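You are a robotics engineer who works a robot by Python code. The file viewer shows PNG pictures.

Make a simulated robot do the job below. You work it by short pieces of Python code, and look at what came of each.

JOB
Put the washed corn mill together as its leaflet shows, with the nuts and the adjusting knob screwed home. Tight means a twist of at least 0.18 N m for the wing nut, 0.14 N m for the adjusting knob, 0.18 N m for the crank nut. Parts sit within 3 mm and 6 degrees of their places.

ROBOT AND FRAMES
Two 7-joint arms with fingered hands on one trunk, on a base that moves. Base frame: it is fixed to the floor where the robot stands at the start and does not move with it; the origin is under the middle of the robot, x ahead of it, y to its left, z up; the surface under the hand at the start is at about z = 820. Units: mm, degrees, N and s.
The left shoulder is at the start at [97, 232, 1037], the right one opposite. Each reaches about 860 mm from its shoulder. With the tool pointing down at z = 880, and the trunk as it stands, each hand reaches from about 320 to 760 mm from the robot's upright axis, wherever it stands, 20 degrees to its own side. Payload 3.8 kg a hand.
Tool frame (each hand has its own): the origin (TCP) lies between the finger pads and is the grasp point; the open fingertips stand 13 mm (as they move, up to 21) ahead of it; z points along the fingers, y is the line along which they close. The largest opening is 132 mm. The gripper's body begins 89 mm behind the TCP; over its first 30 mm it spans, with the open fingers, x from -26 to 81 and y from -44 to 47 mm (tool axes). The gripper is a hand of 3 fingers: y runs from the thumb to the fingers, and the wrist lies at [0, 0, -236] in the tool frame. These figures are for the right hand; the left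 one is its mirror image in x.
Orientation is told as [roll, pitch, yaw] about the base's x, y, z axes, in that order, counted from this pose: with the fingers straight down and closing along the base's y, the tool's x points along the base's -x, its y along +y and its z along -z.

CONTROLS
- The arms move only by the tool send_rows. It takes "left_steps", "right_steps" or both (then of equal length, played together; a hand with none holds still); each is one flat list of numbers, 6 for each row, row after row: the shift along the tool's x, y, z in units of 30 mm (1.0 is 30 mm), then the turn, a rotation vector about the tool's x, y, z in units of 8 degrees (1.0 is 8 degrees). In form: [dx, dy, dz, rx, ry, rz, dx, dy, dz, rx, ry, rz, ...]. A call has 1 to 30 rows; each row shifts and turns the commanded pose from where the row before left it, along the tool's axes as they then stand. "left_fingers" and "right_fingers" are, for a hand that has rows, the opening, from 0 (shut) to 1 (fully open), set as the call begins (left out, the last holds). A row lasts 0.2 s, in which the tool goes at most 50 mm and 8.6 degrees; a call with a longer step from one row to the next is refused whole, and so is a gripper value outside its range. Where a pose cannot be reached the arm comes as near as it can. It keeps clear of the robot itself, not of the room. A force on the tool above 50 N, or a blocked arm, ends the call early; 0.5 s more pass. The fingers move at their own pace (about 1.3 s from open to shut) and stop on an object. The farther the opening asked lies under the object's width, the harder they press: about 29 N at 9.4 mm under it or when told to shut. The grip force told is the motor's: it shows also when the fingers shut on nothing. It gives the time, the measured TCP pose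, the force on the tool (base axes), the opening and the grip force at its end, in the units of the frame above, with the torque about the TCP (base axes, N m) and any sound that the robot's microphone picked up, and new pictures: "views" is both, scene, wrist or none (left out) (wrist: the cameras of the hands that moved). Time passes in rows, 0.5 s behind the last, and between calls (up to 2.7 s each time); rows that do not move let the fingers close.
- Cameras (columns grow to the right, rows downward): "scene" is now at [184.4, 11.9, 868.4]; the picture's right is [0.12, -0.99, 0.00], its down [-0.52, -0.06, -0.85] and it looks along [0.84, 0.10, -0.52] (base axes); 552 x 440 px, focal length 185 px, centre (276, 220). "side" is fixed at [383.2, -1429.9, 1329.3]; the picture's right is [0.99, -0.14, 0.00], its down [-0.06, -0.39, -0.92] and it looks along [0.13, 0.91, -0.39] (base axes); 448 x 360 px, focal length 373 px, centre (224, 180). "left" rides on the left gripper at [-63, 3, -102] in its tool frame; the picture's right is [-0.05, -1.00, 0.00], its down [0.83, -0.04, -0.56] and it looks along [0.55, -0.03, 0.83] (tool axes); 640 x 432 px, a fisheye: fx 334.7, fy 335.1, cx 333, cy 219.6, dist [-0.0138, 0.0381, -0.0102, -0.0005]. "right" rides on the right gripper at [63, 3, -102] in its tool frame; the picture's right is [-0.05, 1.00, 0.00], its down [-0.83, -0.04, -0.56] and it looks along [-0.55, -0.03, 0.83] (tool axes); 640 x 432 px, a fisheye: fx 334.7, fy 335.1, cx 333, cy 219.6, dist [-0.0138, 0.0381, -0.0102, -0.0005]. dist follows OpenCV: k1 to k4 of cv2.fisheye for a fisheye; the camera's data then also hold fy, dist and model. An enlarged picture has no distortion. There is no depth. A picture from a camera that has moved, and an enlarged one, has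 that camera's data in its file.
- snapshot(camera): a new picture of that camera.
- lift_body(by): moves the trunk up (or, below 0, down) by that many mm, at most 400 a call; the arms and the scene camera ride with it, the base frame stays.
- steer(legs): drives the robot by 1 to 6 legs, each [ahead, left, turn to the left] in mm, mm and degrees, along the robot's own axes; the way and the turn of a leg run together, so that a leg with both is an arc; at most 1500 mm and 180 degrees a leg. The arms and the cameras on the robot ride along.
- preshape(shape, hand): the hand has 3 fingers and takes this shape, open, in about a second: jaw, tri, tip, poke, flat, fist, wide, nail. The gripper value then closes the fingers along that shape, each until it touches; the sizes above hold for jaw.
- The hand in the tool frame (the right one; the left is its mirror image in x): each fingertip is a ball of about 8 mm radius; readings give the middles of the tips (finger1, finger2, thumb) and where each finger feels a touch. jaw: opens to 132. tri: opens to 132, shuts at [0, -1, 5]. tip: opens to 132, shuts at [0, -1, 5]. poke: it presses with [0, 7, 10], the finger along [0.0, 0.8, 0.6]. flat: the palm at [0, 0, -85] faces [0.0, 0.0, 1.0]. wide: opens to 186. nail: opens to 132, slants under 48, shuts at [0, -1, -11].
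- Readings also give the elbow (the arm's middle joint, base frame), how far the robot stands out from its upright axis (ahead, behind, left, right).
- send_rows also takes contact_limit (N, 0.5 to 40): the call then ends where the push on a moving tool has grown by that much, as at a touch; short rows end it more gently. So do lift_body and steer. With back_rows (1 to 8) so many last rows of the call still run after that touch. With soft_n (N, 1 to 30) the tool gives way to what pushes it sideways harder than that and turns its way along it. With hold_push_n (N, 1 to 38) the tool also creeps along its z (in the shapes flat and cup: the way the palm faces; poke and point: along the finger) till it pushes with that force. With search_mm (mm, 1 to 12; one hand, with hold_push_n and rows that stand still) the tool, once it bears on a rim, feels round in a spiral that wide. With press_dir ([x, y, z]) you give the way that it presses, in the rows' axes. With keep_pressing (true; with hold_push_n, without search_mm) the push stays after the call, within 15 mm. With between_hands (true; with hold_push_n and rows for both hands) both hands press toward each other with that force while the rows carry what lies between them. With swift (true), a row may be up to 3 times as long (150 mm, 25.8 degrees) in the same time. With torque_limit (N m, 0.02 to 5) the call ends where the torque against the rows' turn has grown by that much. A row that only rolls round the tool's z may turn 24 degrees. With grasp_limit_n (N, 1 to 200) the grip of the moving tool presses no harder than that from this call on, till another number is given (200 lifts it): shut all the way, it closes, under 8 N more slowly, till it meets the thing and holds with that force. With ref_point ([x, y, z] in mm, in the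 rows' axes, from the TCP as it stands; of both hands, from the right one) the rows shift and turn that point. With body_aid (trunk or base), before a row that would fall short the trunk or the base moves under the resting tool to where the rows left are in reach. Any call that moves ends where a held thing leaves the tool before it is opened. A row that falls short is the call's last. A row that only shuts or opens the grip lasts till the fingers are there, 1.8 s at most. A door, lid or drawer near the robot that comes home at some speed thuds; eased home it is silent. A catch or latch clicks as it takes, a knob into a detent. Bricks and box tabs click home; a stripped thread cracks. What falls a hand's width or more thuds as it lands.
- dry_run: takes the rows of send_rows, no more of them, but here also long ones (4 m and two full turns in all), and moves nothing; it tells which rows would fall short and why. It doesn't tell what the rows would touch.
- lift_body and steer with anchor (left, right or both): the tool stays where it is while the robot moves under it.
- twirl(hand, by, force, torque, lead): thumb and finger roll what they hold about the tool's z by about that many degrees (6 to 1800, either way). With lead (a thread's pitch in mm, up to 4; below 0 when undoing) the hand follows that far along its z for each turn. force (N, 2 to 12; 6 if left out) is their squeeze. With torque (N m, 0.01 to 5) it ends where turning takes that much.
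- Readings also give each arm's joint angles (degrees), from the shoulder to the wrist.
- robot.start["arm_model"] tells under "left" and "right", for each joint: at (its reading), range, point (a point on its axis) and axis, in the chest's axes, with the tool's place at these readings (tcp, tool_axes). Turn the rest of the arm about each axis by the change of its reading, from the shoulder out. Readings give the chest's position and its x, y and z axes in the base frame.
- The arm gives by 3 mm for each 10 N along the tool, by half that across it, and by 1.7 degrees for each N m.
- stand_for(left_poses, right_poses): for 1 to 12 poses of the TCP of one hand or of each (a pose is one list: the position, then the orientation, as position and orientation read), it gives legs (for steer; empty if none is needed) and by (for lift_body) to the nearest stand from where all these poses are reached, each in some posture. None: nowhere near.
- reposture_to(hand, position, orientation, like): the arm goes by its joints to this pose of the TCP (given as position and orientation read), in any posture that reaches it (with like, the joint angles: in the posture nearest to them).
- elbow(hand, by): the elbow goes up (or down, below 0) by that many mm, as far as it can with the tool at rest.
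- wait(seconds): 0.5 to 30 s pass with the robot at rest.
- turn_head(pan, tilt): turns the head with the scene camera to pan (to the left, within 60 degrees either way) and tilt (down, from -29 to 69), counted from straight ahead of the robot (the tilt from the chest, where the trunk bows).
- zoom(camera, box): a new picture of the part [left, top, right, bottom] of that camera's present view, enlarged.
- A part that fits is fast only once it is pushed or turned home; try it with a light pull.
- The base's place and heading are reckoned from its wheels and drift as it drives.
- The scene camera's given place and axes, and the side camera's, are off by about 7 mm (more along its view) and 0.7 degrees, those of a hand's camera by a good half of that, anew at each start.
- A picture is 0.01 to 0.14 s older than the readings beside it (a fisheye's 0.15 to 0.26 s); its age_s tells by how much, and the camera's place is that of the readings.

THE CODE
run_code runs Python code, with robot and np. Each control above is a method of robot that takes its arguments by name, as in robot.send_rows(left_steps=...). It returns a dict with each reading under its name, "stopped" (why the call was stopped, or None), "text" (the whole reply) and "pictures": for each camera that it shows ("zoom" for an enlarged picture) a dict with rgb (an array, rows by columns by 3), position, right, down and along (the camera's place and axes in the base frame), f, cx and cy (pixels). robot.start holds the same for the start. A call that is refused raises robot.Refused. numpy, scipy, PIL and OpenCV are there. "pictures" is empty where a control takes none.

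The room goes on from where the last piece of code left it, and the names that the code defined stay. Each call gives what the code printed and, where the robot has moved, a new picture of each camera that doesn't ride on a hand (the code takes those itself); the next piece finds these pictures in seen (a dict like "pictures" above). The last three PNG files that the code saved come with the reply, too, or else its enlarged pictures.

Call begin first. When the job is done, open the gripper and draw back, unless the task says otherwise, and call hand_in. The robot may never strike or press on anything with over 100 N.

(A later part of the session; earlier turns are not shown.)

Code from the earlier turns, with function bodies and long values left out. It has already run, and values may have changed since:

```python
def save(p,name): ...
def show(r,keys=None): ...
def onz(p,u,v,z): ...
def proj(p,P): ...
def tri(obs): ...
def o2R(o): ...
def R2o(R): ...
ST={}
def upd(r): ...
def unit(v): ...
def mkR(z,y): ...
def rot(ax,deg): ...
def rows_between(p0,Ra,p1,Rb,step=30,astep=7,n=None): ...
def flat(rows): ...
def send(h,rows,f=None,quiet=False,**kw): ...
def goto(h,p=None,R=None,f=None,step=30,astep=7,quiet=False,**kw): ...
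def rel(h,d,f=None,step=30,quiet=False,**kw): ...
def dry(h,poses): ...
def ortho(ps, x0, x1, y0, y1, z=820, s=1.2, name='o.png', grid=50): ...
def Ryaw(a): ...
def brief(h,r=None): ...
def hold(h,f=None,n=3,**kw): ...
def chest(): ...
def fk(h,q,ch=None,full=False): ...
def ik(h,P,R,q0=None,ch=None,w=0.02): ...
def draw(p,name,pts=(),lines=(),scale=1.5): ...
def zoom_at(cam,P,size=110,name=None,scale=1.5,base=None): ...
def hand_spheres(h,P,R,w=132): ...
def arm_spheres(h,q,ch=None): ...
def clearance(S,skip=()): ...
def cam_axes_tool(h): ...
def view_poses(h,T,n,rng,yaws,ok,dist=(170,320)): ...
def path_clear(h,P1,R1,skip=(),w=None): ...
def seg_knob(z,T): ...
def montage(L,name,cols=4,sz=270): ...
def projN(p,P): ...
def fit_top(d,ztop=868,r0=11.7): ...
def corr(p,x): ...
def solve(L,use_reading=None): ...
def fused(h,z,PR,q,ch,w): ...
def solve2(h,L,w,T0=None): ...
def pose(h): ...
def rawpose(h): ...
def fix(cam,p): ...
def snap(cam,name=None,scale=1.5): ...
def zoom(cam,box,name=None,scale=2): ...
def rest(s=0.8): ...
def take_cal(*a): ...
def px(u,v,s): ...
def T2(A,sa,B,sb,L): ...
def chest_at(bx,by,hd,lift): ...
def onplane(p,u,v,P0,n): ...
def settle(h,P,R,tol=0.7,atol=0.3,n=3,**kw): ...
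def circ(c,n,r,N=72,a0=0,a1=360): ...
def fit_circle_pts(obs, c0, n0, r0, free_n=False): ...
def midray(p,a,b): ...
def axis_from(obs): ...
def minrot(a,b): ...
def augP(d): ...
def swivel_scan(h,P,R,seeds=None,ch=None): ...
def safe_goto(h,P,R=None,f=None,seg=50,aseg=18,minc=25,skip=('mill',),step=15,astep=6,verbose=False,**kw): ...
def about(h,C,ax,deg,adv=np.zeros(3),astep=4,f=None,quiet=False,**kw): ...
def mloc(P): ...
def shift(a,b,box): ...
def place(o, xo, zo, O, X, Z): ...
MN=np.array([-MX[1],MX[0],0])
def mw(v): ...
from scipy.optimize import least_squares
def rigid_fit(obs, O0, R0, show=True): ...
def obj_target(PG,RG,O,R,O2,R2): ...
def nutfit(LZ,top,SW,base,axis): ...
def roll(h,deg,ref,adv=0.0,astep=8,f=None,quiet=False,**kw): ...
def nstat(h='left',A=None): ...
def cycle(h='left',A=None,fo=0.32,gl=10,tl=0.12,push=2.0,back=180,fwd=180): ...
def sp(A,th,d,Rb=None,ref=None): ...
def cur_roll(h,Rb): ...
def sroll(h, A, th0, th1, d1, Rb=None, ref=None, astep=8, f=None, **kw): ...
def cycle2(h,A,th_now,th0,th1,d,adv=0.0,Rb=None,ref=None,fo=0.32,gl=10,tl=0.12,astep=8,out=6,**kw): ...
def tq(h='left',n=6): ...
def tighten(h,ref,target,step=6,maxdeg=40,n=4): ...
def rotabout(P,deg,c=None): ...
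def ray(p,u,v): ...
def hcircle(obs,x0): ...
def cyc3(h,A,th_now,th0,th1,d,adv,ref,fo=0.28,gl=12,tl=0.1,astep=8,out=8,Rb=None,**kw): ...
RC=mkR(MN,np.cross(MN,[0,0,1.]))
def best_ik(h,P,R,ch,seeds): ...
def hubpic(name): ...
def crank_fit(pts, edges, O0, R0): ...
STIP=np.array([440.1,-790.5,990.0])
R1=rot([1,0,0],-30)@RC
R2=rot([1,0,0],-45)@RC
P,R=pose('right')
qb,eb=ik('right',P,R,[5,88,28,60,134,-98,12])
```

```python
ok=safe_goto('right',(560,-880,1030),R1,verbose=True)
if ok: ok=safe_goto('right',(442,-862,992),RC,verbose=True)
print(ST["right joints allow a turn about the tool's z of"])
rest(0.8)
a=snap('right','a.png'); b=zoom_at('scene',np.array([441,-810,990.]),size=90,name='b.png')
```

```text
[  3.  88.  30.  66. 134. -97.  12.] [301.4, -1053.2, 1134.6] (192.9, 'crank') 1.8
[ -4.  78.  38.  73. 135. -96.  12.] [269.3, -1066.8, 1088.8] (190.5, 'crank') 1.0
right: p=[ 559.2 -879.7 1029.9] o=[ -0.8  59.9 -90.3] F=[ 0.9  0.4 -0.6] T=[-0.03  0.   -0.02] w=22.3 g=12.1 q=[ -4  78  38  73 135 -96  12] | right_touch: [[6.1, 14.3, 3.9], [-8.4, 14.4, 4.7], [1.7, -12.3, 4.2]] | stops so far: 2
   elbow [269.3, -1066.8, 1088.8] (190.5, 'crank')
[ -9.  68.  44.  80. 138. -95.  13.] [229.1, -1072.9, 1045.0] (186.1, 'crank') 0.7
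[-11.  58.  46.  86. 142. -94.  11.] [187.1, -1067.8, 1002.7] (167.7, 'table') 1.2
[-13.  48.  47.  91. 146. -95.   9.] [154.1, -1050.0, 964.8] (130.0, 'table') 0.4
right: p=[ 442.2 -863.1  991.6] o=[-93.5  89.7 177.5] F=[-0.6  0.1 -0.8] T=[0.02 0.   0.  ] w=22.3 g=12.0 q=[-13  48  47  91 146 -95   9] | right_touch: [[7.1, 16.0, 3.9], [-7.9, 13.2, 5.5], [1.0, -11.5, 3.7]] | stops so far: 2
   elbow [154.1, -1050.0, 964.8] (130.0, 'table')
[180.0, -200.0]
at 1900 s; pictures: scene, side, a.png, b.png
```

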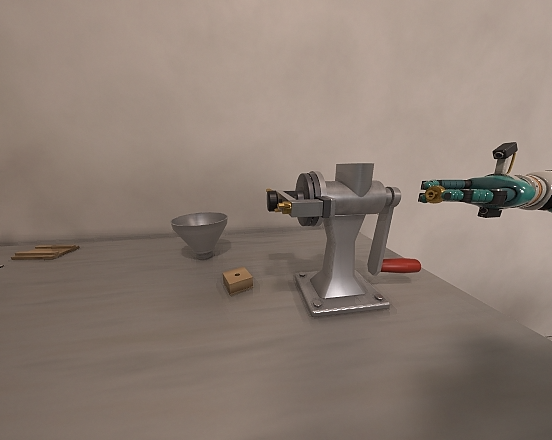

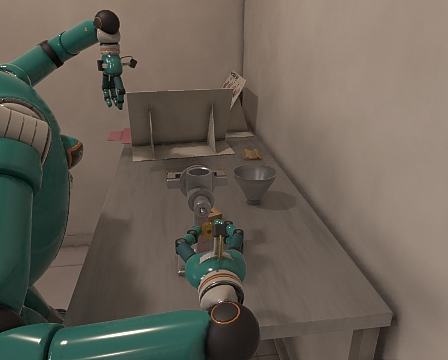

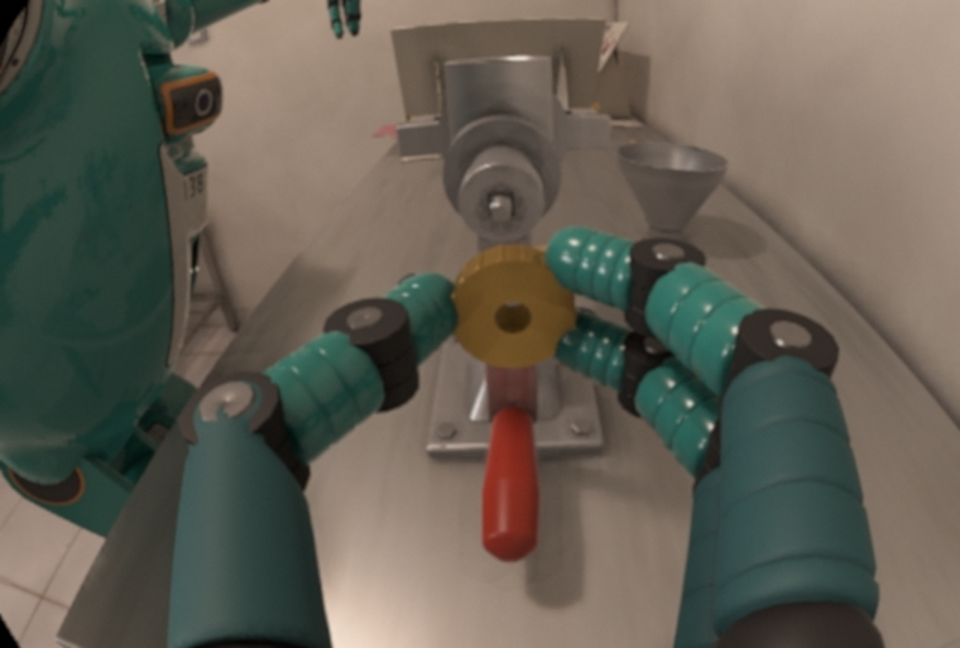

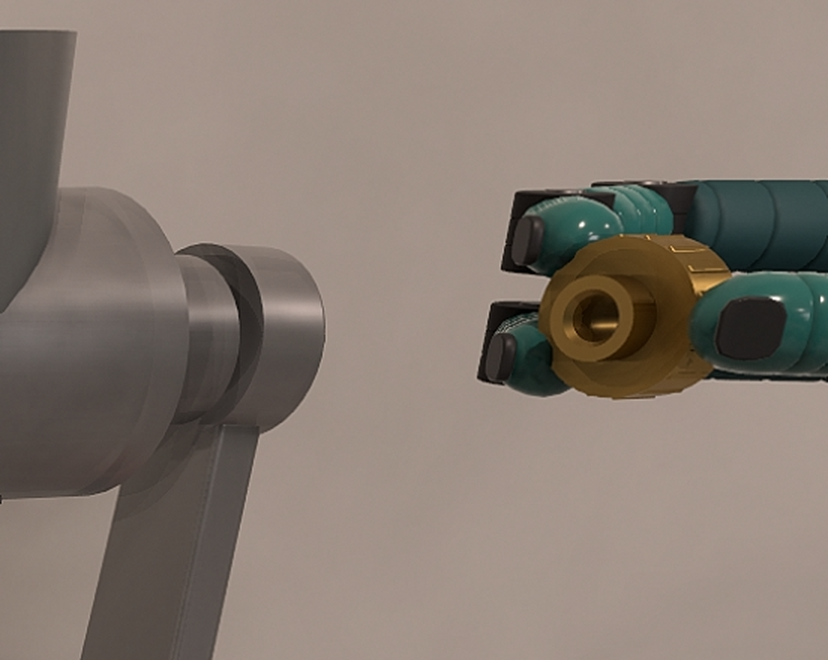

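```python
SZ=b
RZ=zoom('right',[270,90,410,260],'a.png',scale=1.5)
print(RZ['rgb'].shape)
P,R=pose('right'); print(P,R.round(3))
print('STIP',STIP,np.array(proj(RZ,STIP))*1.5)
print('nut',np.array(proj(RZ,P+R@np.array([-1,2,0.3])))*1.5, np.array(proj(SZ,P+R@np.array([-1,2,15])))*1.5)
```

```text
(640, 640, 3)
[ 441.91 -862.61  991.73] [[ 0.01  1.   -0.02]
 [ 0.    0.02  1.  ]
 [ 1.   -0.01 -0.  ]]
STIP [ 440.1 -790.5  990. ] [447.84 324.59]
nut [483.83 699.98] [587.48 320.95]
at 1900 s; pictures: a.png
```

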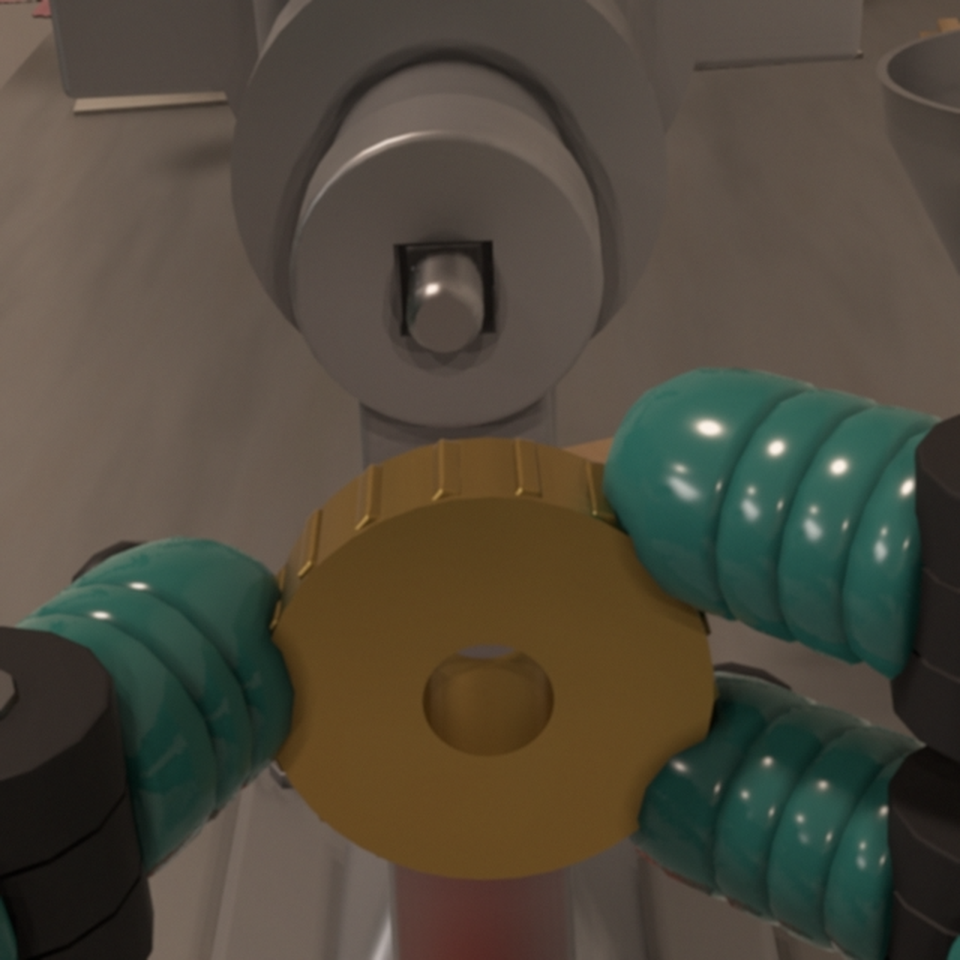

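```python
P,R=pose('right')
# nut axis in the tool frame
def res(x):
    out=[]
    for pic,W,uv,w in [(RZ,P+R@x,(488,700),1),(SZ,P+R@(x+np.array([0,0,14.7])),(591,317),0.5)]:
        q=np.array(proj(pic,W)).ravel()[:2]; d=np.linalg.norm(W-np.array(pic['position']))
        out+=list(w*(q-np.array(px(uv[0],uv[1],1.5)))*d/pic['f'])
    return out
s=least_squares(res,[-1,2,0.3]); print(s.x,s.fun)
for z in (-1,0,1): print(z,R.T@(onplane(RZ,*px(488,700,1.5),P+R[:,2]*z,R[:,2])-P))
for y in (-789,-790.5,-792): print(onplane(RZ,*px(446,322,1.5),[440,y,990],[0,1,0]))
W=P+R@np.array([-1,2.3,0.3])
draw(RZ,'a.png',pts=[STIP],lines=[circ(W,R[:,2],15),circ(W,R[:,2],4.35),circ(W+R[:,2]*8,R[:,2],15),circ(W+R[:,2]*14.7,R[:,2],4.35),circ(STIP+MN*14.6,MN,17),circ(STIP,MN,3.3)])
draw(SZ,'b.png',pts=[STIP],lines=[circ(W,R[:,2],15),circ(W+R[:,2]*8,R[:,2],15),circ(W+R[:,2]*14.7,R[:,2],4.35),circ(W+R[:,2]*14.7,R[:,2],8),circ(STIP+MN*14.6,MN,17),circ(STIP,MN,3.3)])
```

```text
[-0.36  2.29 -0.63] [ 0.02 -0.04  0.04  0.05]
-1 [-0.17  2.27 -1.  ]
0 [-0.8   2.26  0.  ]
1 [-1.44  2.26  1.  ]
[ 439.85 -789.    989.75]
[ 439.91 -790.5   990.31]
[ 439.96 -792.    990.87]
at 1900 s; pictures: a.png, b.png
```

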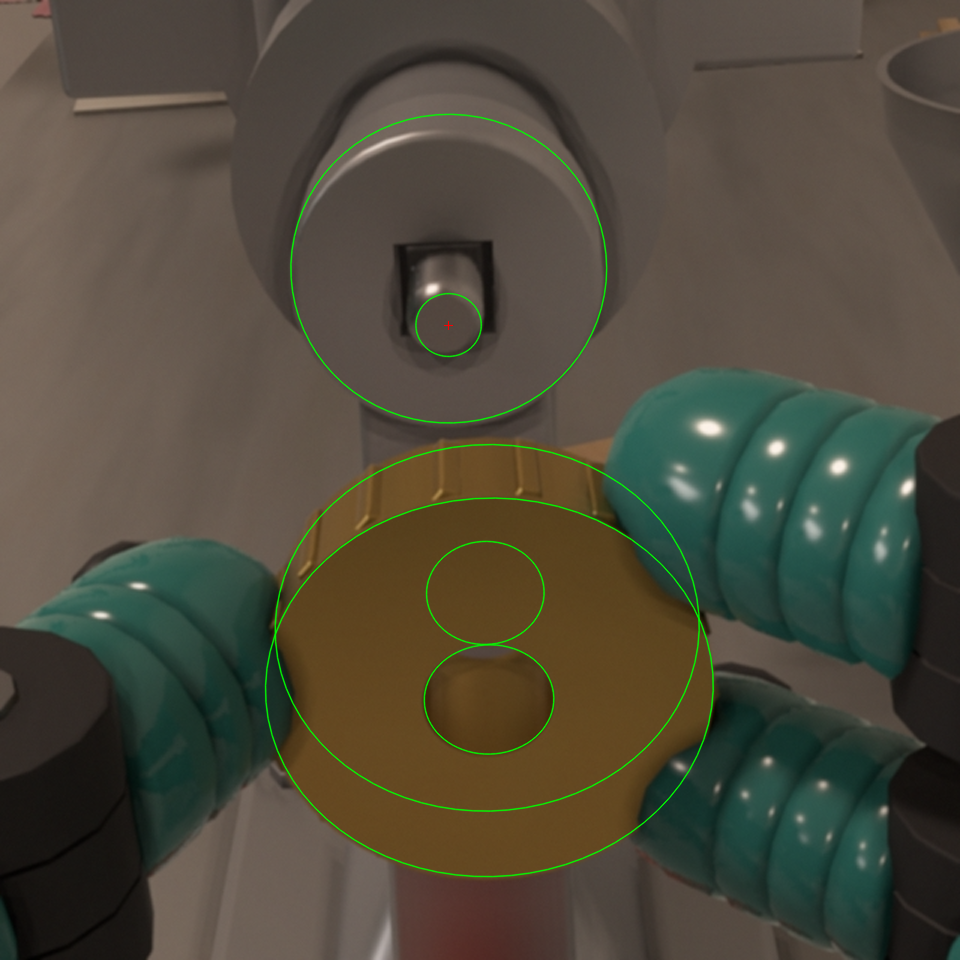

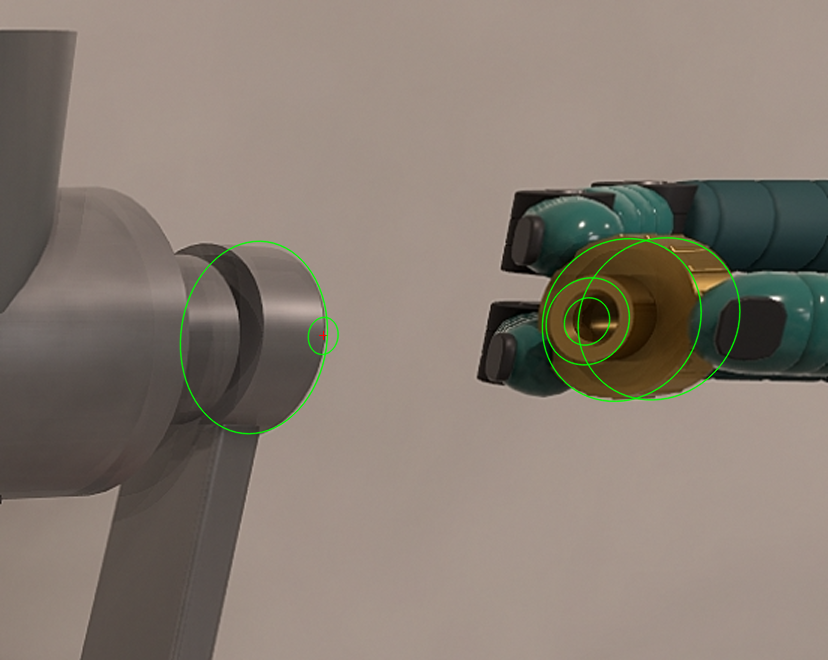

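```python
AC=np.array([439.9,-790.5,990.3]); REFC=np.array([-0.5,2.3,0])
P,R=sp(AC,0,20,RC,REFC)
goto('right',P,R,step=5,contact_limit=4); rest(0.6); settle('right',P,R,tol=0.5)
rest(0.5)
RZ=zoom('right',[280,130,400,260],'a.png',scale=1.5); SZ=zoom_at('scene',np.array([441,-795,990.]),size=70,name='b.png')
P,R=pose('right'); W=P+R@np.array([-0.5,2.3,-0.5])
draw(RZ,'a.png',pts=[AC],lines=[circ(W,R[:,2],4.35),circ(AC+MN*14.6,MN,17),circ(AC,MN,3.3)])
```

```text
right: p=[ 437.  -811.5  990.8] o=[ 68.7  89.9 -20.2] F=[ 0.7  0.5 -1.8] T=[0.   0.04 0.03] w=22.3 g=11.8 q=[-12  45  44 101 143 -87  12] | right_touch: [[7.4, 14.8, 5.1], [-8.3, 13.8, 5.4], [1.2, -11.7, 4.5]] | stops so far: 2
err [ 0.22 -0.1  -0.97] [-0.07 -0.13 -0.04]
at 1905 s; pictures: scene, side, b.png, a.png
```

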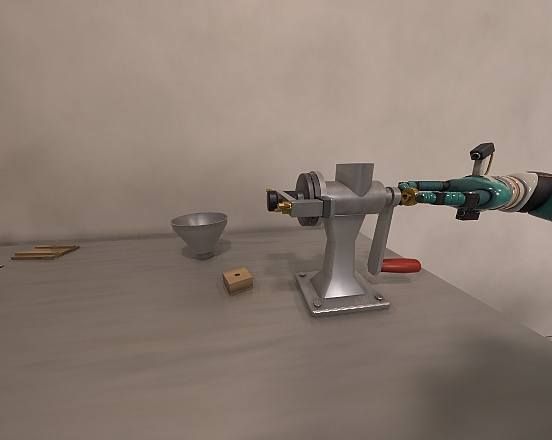

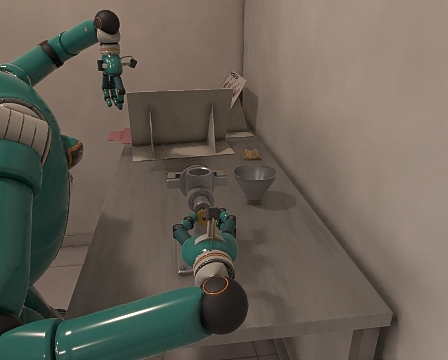

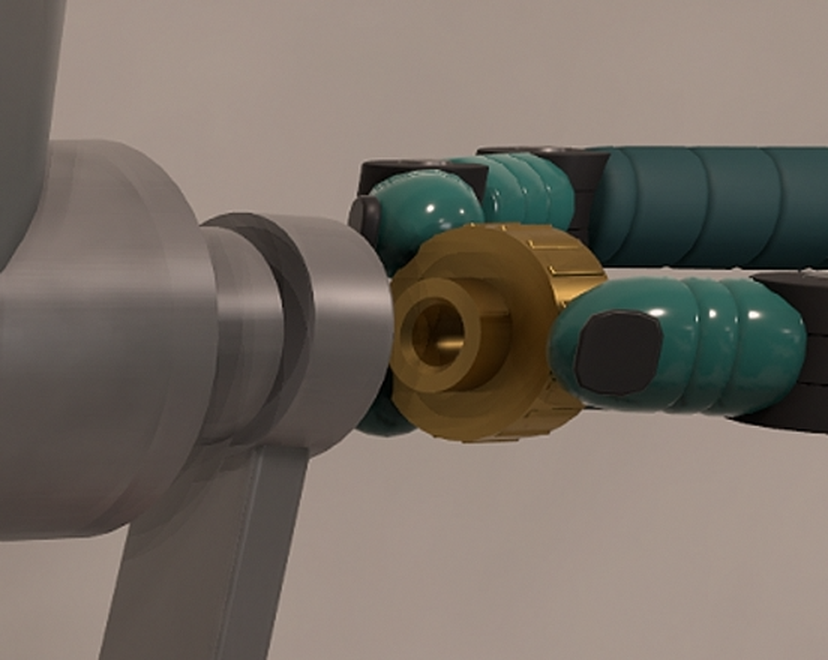

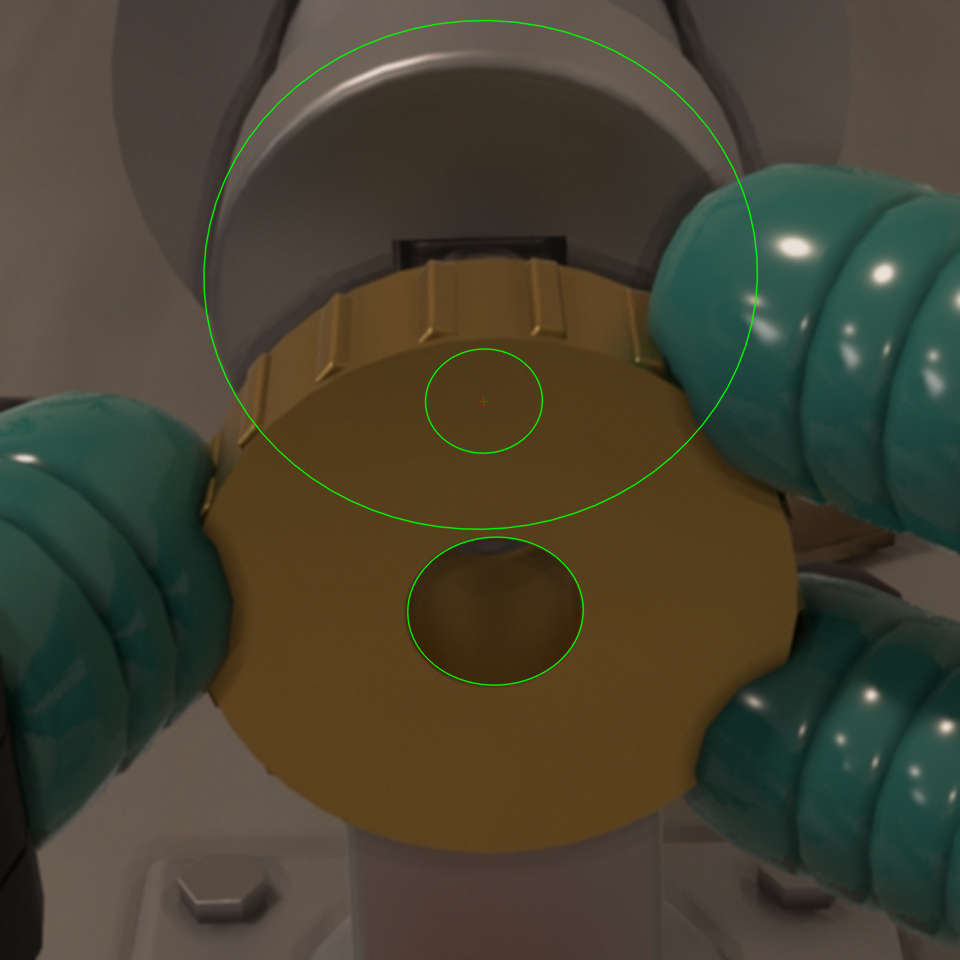

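```python
def cst():
    P,R=pose('right'); th=cur_roll('right',RC); W=P+R@REFC; v=W-AC
    print('  roll %.1f d %.2f lat'%(th,-v@MN),(v-MN*(v@MN)).round(1),'F',(RC.T@np.array(ST['right_mean force'])).round(1),'w',ST['right_gripper_width'],'g',ST['right_grip_force'],'Tz %.3f'%(R[:,2]@np.array(ST['right_ft_torque'])))
rel('right',[0,0,0.8],quiet=True); rest(0.8); cst()
r=rel('right',MN*6,step=1,contact_limit=3); rest(0.8); cst()
if not r['stopped']:
    r=rel('right',MN*6,step=1,contact_limit=3); rest(0.8); cst()
RZ=zoom('right',[280,130,400,260],'a.png',scale=1.2); SZ=zoom_at('scene',np.array([441,-795,990.]),size=70,name='b.png')
```

```text
roll -0.2 d 19.84 lat [-0.4 -0.   0.6] F [-0.4  0.1  0.2] w 22.3 g 11.7 Tz -0.000
right: p=[ 438.2 -805.9  992.5] o=[ 66.4  89.8 -22.4] F=[-0.5 -0.2 -0.9] T=[0.02 0.01 0.  ] w=22.6 g=11.9 q=[-12  45  43 102 143 -86  12] | right_touch: [[6.9, 15.1, 3.5], [-7.6, 14.4, 4.9], [0.8, -11.7, 4.3]] | stops so far: 2
  roll -0.2 d 14.60 lat [0. 0. 1.] F [-0.9 -0.1 -0.2] w 22.6 g 12.3 Tz 0.020
right: p=[ 438.7 -798.7  991.1] o=[ 59.7  89.8 -29.2] F=[-0.7 -0.3 -1.6] T=[ 0.03  0.01 -0.02] w=22.6 g=11.7 q=[-11  44  43 102 142 -86  12] | right_touch: [[6.6, 15.2, 4.7], [-7.3, 15.8, 5.0], [1.0, -12.0, 4.0]] | stops so far: 2
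  roll -0.2 d 7.45 lat [0.3 0.  0.2] F [-0.7 -0.  -0.1] w 22.6 g 11.9 Tz 0.040
at 1911 s; pictures: scene, side, a.png, b.png
```

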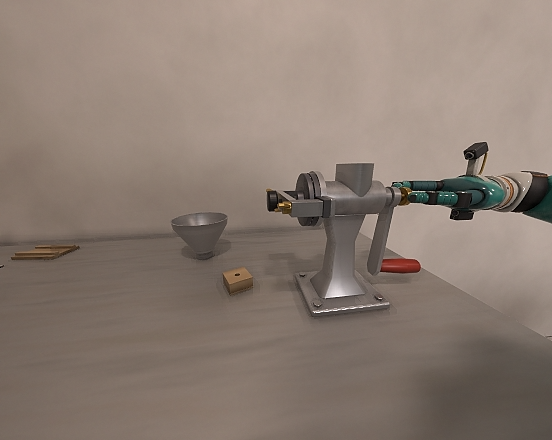

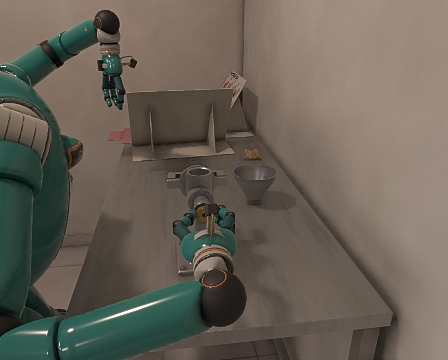

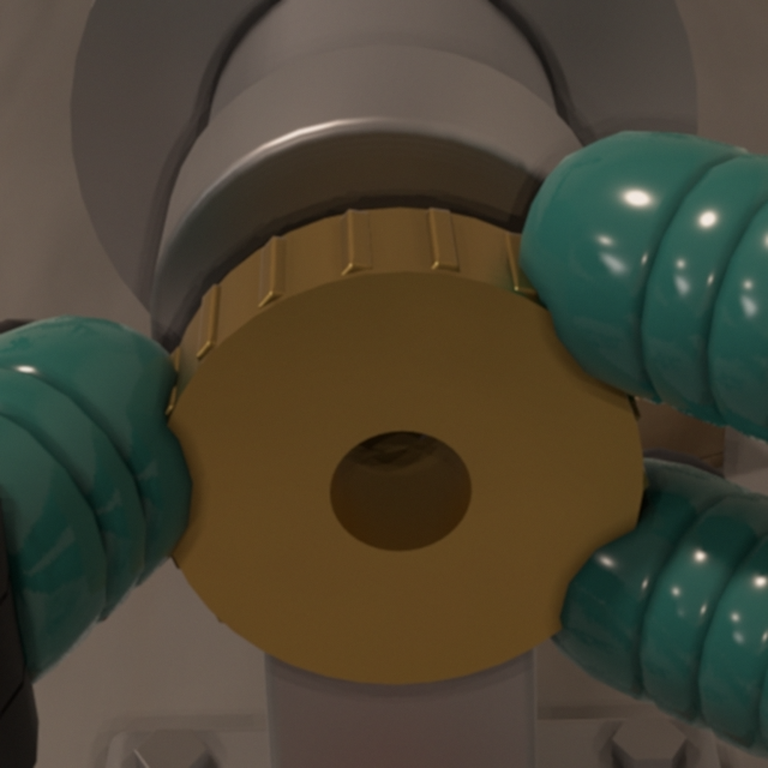

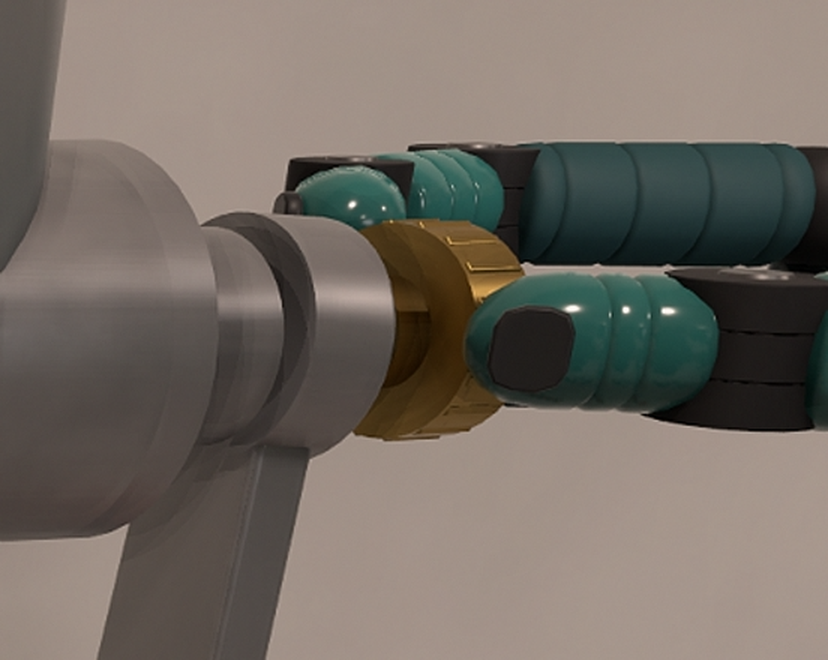

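```python
r=rel('right',MN*5,step=0.7,contact_limit=2.5); rest(0.8); cst()
r=hold('right',n=6,hold_push_n=2.5); rest(0.8); cst()
RZ=zoom('right',[280,130,400,260],'a.png',scale=1.2); SZ=zoom_at('scene',np.array([441,-795,990.]),size=70,name='b.png')
```

```text
right: p=[ 437.8 -794.   991.5] o=[ 43.9  89.8 -45.1] F=[ 0.   2.9 -4.9] T=[-0.03  0.03 -0.01] w=22.8 g=11.6 q=[-11  44  42 103 142 -85  12] | right_touch: [[6.4, 14.4, 4.4], [-7.3, 14.7, 5.0], [1.2, -12.6, 2.5]] | stops so far: 2 | stopped in row 7 (right hand): the force on the tool changed by as much as was asked; the commanded pose now lies on the row's line, as far along as the tool got
  roll -0.1 d 3.87 lat [-0.3 -0.   0.2] F [-4.4 -0.2  2.1] w 22.8 g 11.8 Tz 0.011
right: p=[ 438.7 -793.7  992.3] o=[ 45.5  89.8 -43.6] F=[ 0.9 -2.1 -5. ] T=[-0.01 -0.01 -0.02] w=23.2 g=11.9 q=[-12  44  42 104 142 -85  13] | right_touch: [[6.9, 14.2, 3.7], [-8.1, 14.1, 5.0], [1.4, -12.3, 3.1]] | stops so far: 2
  roll -0.1 d 2.79 lat [-0.2 -0.   0.7] F [-4.7  0.2 -2.8] w 23.2 g 12.3 Tz 0.011
at 1916 s; pictures: scene, side, a.png, b.png
```

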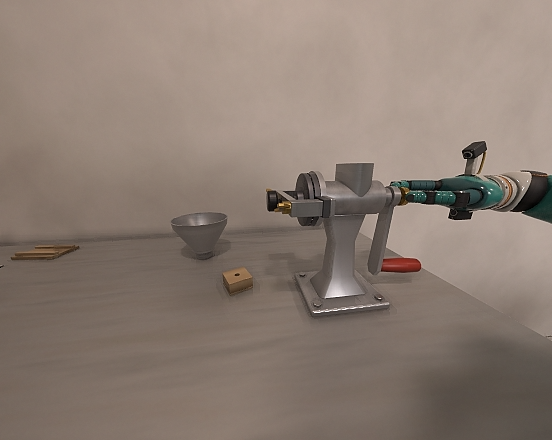

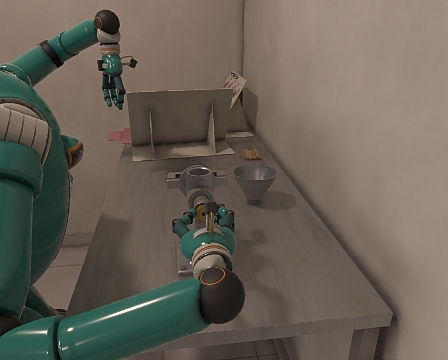

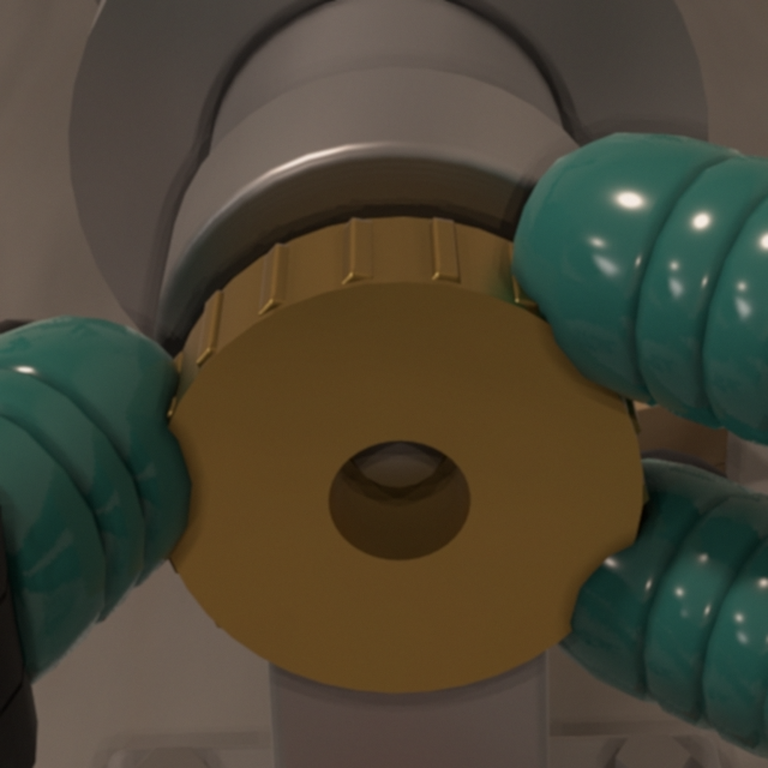

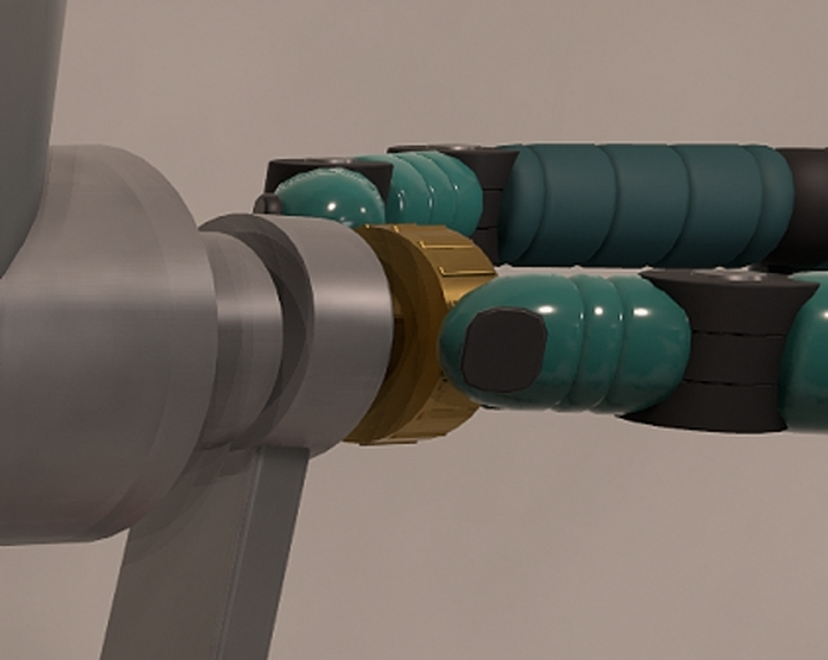

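```python
rel('right',[0,0,-0.9],quiet=True); rest(0.8); cst()
AC[2]=990.0
r=roll('right',150,REFC,astep=6,hold_push_n=2.5,torque_limit=0.12); rest(0.8); cst(); print(ST['right_elbow'])
RZ=zoom('right',[260,110,420,270],'a.png',scale=1.2); SZ=zoom_at('scene',np.array([441,-795,960.]),size=130,name='b.png')
```

```text
roll -0.2 d 2.65 lat [0.1 0.  0.5] F [-2.6 -0.4 -2.6] w 23.2 g 12.1 Tz 0.010
right: p=[ 443.5 -792.6  991.2] o=[ -90.3  -60.1 -179. ] F=[ 1.  -3.  -6.9] T=[-0.02 -0.04  0.01] w=20.9 g=12.1 q=[-27  64  31 102 165 -73 140] | right_touch: [[7.0, 15.6, 4.6], [-8.0, 14.8, 4.7], [1.2, -10.7, 3.5]] | stops so far: 2
  roll 150.2 d 2.69 lat [0.3 0.  0.9] F [-5.6  0.5 -2.5] w 20.9 g 11.8 Tz -0.049
[156.4, -1091.1, 1045.3]
at 1924 s; pictures: scene, side, a.png, b.png
```

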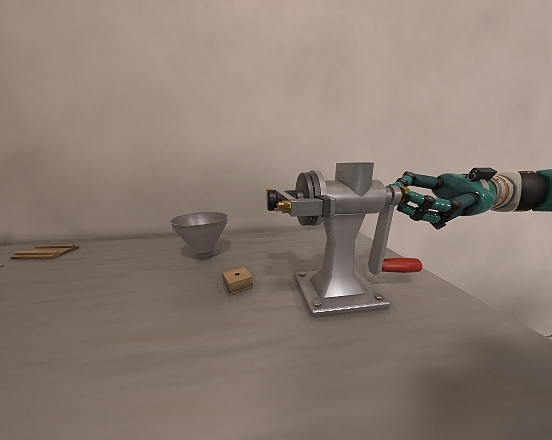

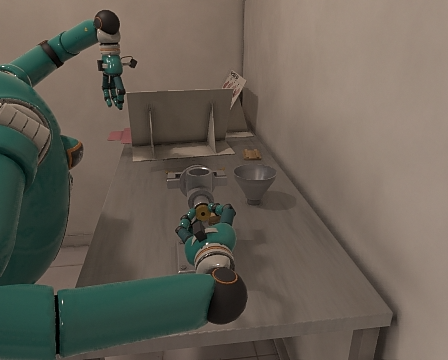

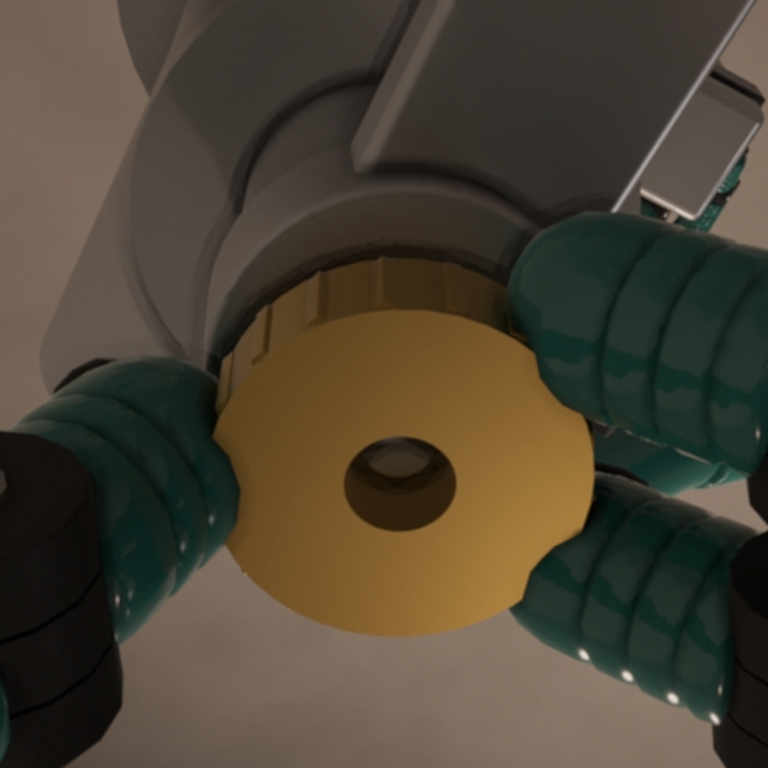

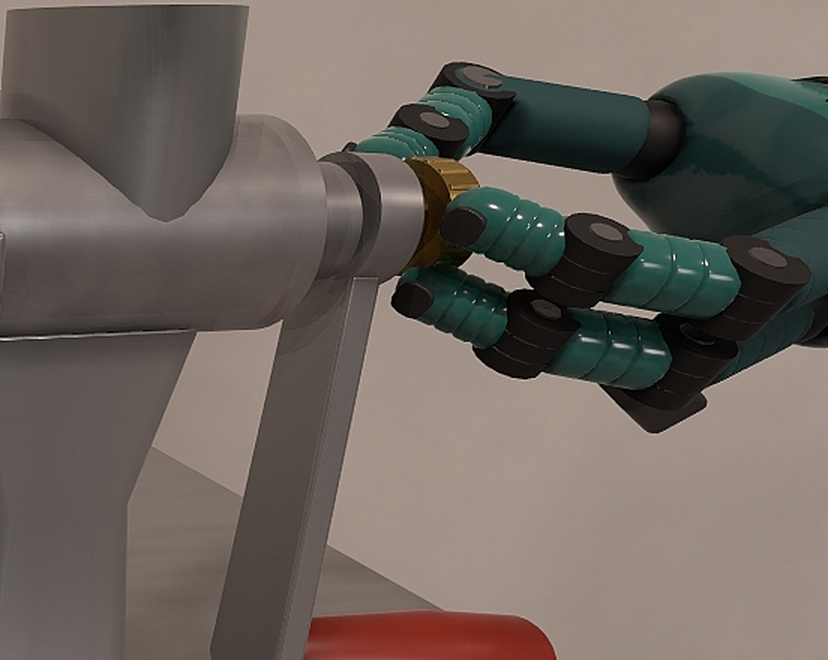

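```python
rel('right',[0,0,-1.5],quiet=True); rest(0.8); cst()
for i in range(3):
    r=rel('right',-MN*1.0,step=0.5,quiet=True); rest(0.8); cst()
    if (RC.T@np.array(ST['right_mean force']))[2]>2: break
```

```text
roll 150.0 d 3.44 lat [0.3 0.  0.6] F [-3.8  0.1 -2.3] w 20.8 g 12.3 Tz 0.010
  roll 150.1 d 3.28 lat [0.7 0.  0.3] F [-1.  -0.1 -0.3] w 20.8 g 11.9 Tz 0.000
  roll 150.0 d 3.53 lat [0.6 0.  0.4] F [-3.5 -0.4  0.5] w 20.3 g 11.9 Tz -0.030
  roll 150.0 d 3.57 lat [0.6 0.  0.3] F [-2.1 -0.1  1.9] w 20.3 g 12.1 Tz -0.030
at 1930 s; pictures: scene, side
```

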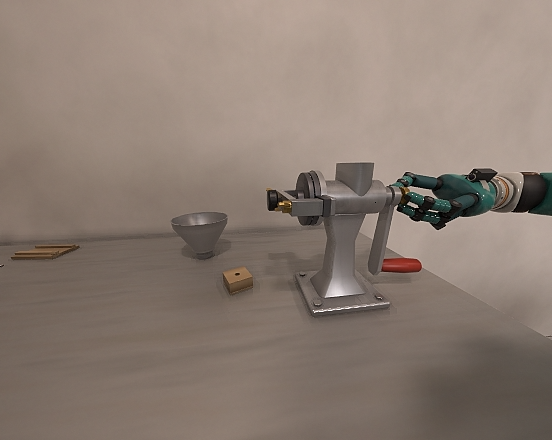

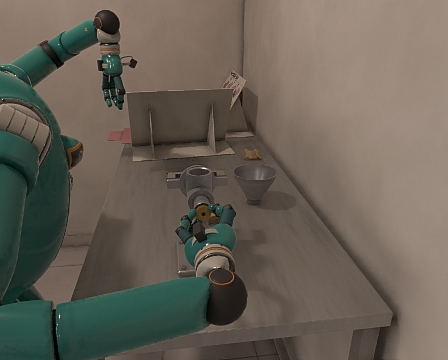

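```python
AC=np.array([440.2,-790.5,989.7]); TOT=150
rel('right',MN*0.8,quiet=True)
dcur=4.3; th=150
# wind back in two parts (the first turn is longer than 240 degrees)
hold('right',f=0.32,n=4,quiet=True); rel('right',-MN*6,step=3,quiet=True); rest(0.5)
r=sroll('right',AC,150,60,dcur+6,RC,REFC,contact_limit=6); print(r['stopped']); rest(0.5); th=60
for i in range(2):
    r,c=cyc3('right',AC,th,-120,115,dcur,0.82,REFC,fo=0.32,gl=12,tl=0.1,out=6,Rb=RC)
    if c is None: break
    TOT+=c+120; th=c; dcur-=(c+120)/360*1.25; cst(); print('TOT',TOT,ST['right_joint angles'])
    if r['stopped']: break
RZ=zoom('right',[260,110,420,270],'a.png',scale=1.2); SZ=zoom_at('scene',np.array([441,-795,930.]),size=150,name='b.png')
```

```text
None
err [-0.14  0.7   0.55] [0.03 0.25 0.23]
 grip w 19.9 [[6.4, 14.1, 5.5], [-8.1, 12.5, 5.6], [0.0, -12.1, 4.2]]
  roll 115.3 d 3.9 F [1.2 0.8 2.6] Tz -0.040 elbow [  149. -1056.   973.] 
  roll 115.3 d 3.90 lat [ 0.3  0.  -0.1] F [-1.2  0.8  2.6] w 20.1 g 12.0 Tz -0.040
TOT 385.3119615943886 [-15.1, 49.3, 38.8, 102.3, 147.8, -81.1, 122.3]
err [ 0.19  0.22 -0.37] [-0.17  0.07 -0.11]
 grip w 20.2 [[8.0, 14.5, 5.4], [-7.0, 16.8, 5.2], [-0.6, -11.2, 3.2]]
  roll 114.8 d 3.1 F [ 0.2 -3.6  2.5] Tz -0.041 elbow [  146. -1054.   970.] 
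  roll 114.8 d 3.12 lat [0.4 0.  0.4] F [3.2 1.7 2.5] w 18.2 g 11.9 Tz -0.041
TOT 620.0644941627625 [-15.1, 49.3, 38.9, 102.5, 147.7, -81.0, 121.9]
at 1977 s; pictures: scene, side, a.png, b.png
```

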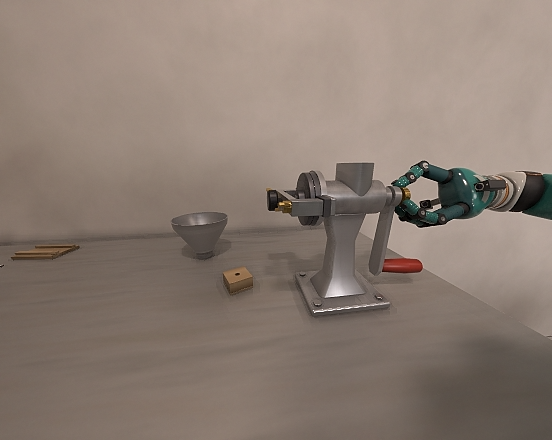

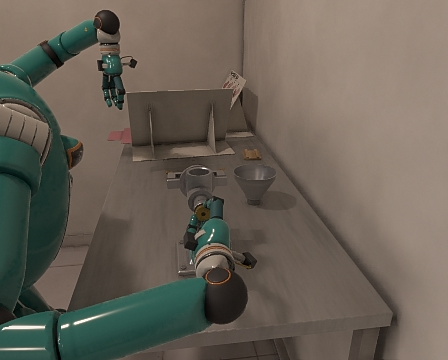

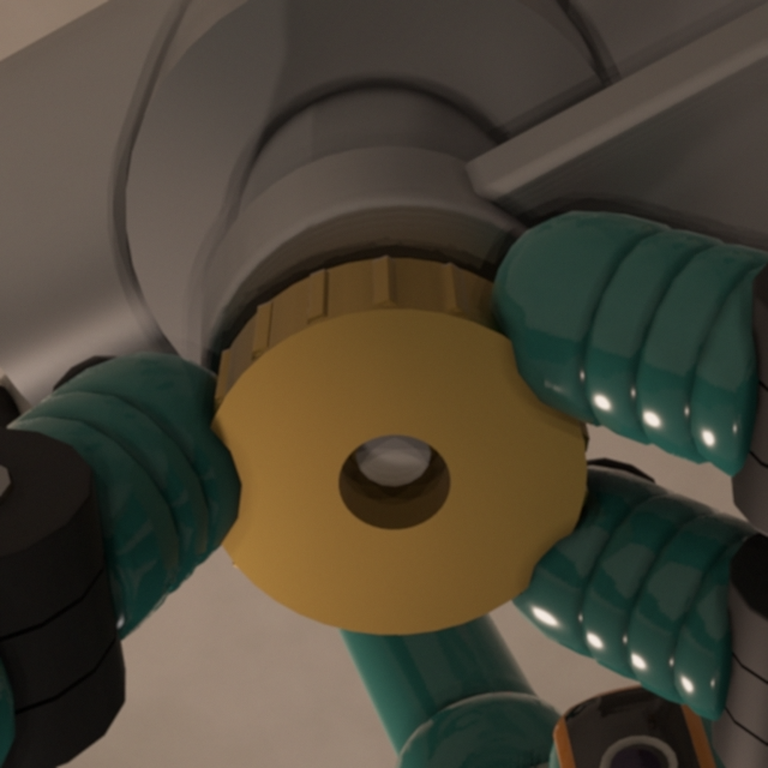

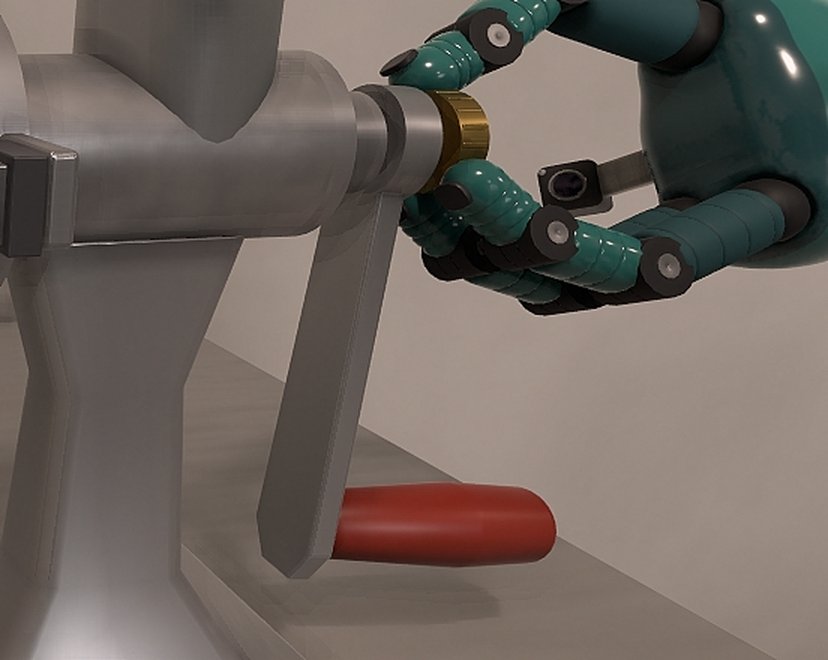

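```python
for i in range(2):
    r,c=cyc3('right',AC,th,-120,115,dcur,1.2,REFC,fo=0.32,gl=12,tl=0.1,out=6,Rb=RC)
    if c is None: break
    TOT+=c+120; th=c; dcur-=(c+120)/360*1.25; cst(); print('TOT',TOT,ST['right_joint angles'])
    if r['stopped']: break
RZ=zoom('right',[260,110,420,270],'a.png',scale=1.2); SZ=zoom_at('scene',np.array([441,-795,930.]),size=150,name='b.png')
```

```text
err [-0.03 -0.11  0.33] [ 0.1  -0.23 -0.06]
 grip w 19.7 [[9.2, 13.5, 4.9], [-9.5, 15.5, 5.3], [-1.1, -11.7, 4.3]]
  roll 115.4 d 1.4 F [ 2.4 -1.6  2. ] Tz -0.040 elbow [  148. -1053.   964.] 
  roll 115.4 d 1.36 lat [-0.5 -0.  -0.2] F [0.4 2.9 2. ] w 19.2 g 11.6 Tz -0.040
TOT 855.4769621896648 [-14.6, 48.4, 39.1, 102.9, 146.6, -80.9, 123.4]
err [-0.8 -0.9  0.1] [ 0.31  0.01 -0.24]
 grip w 23.7 [[8.7, 13.6, 3.6], [-10.3, 13.8, 5.0], [-0.7, -13.5, 4.4]]
  roll 115.1 d -0.8 F [-0.3  2.3 -0.2] Tz -0.019 elbow [  150. -1058.   967.] 
  roll 115.1 d -0.81 lat [ 1.7  0.  -0.2] F [-1.9 -1.2 -0.3] w 22.5 g 11.6 Tz -0.019
TOT 1090.561171245622 [-14.6, 49.5, 38.9, 103.1, 147.4, -80.5, 122.8]
at 2021 s; pictures: scene, side, a.png, b.png
```

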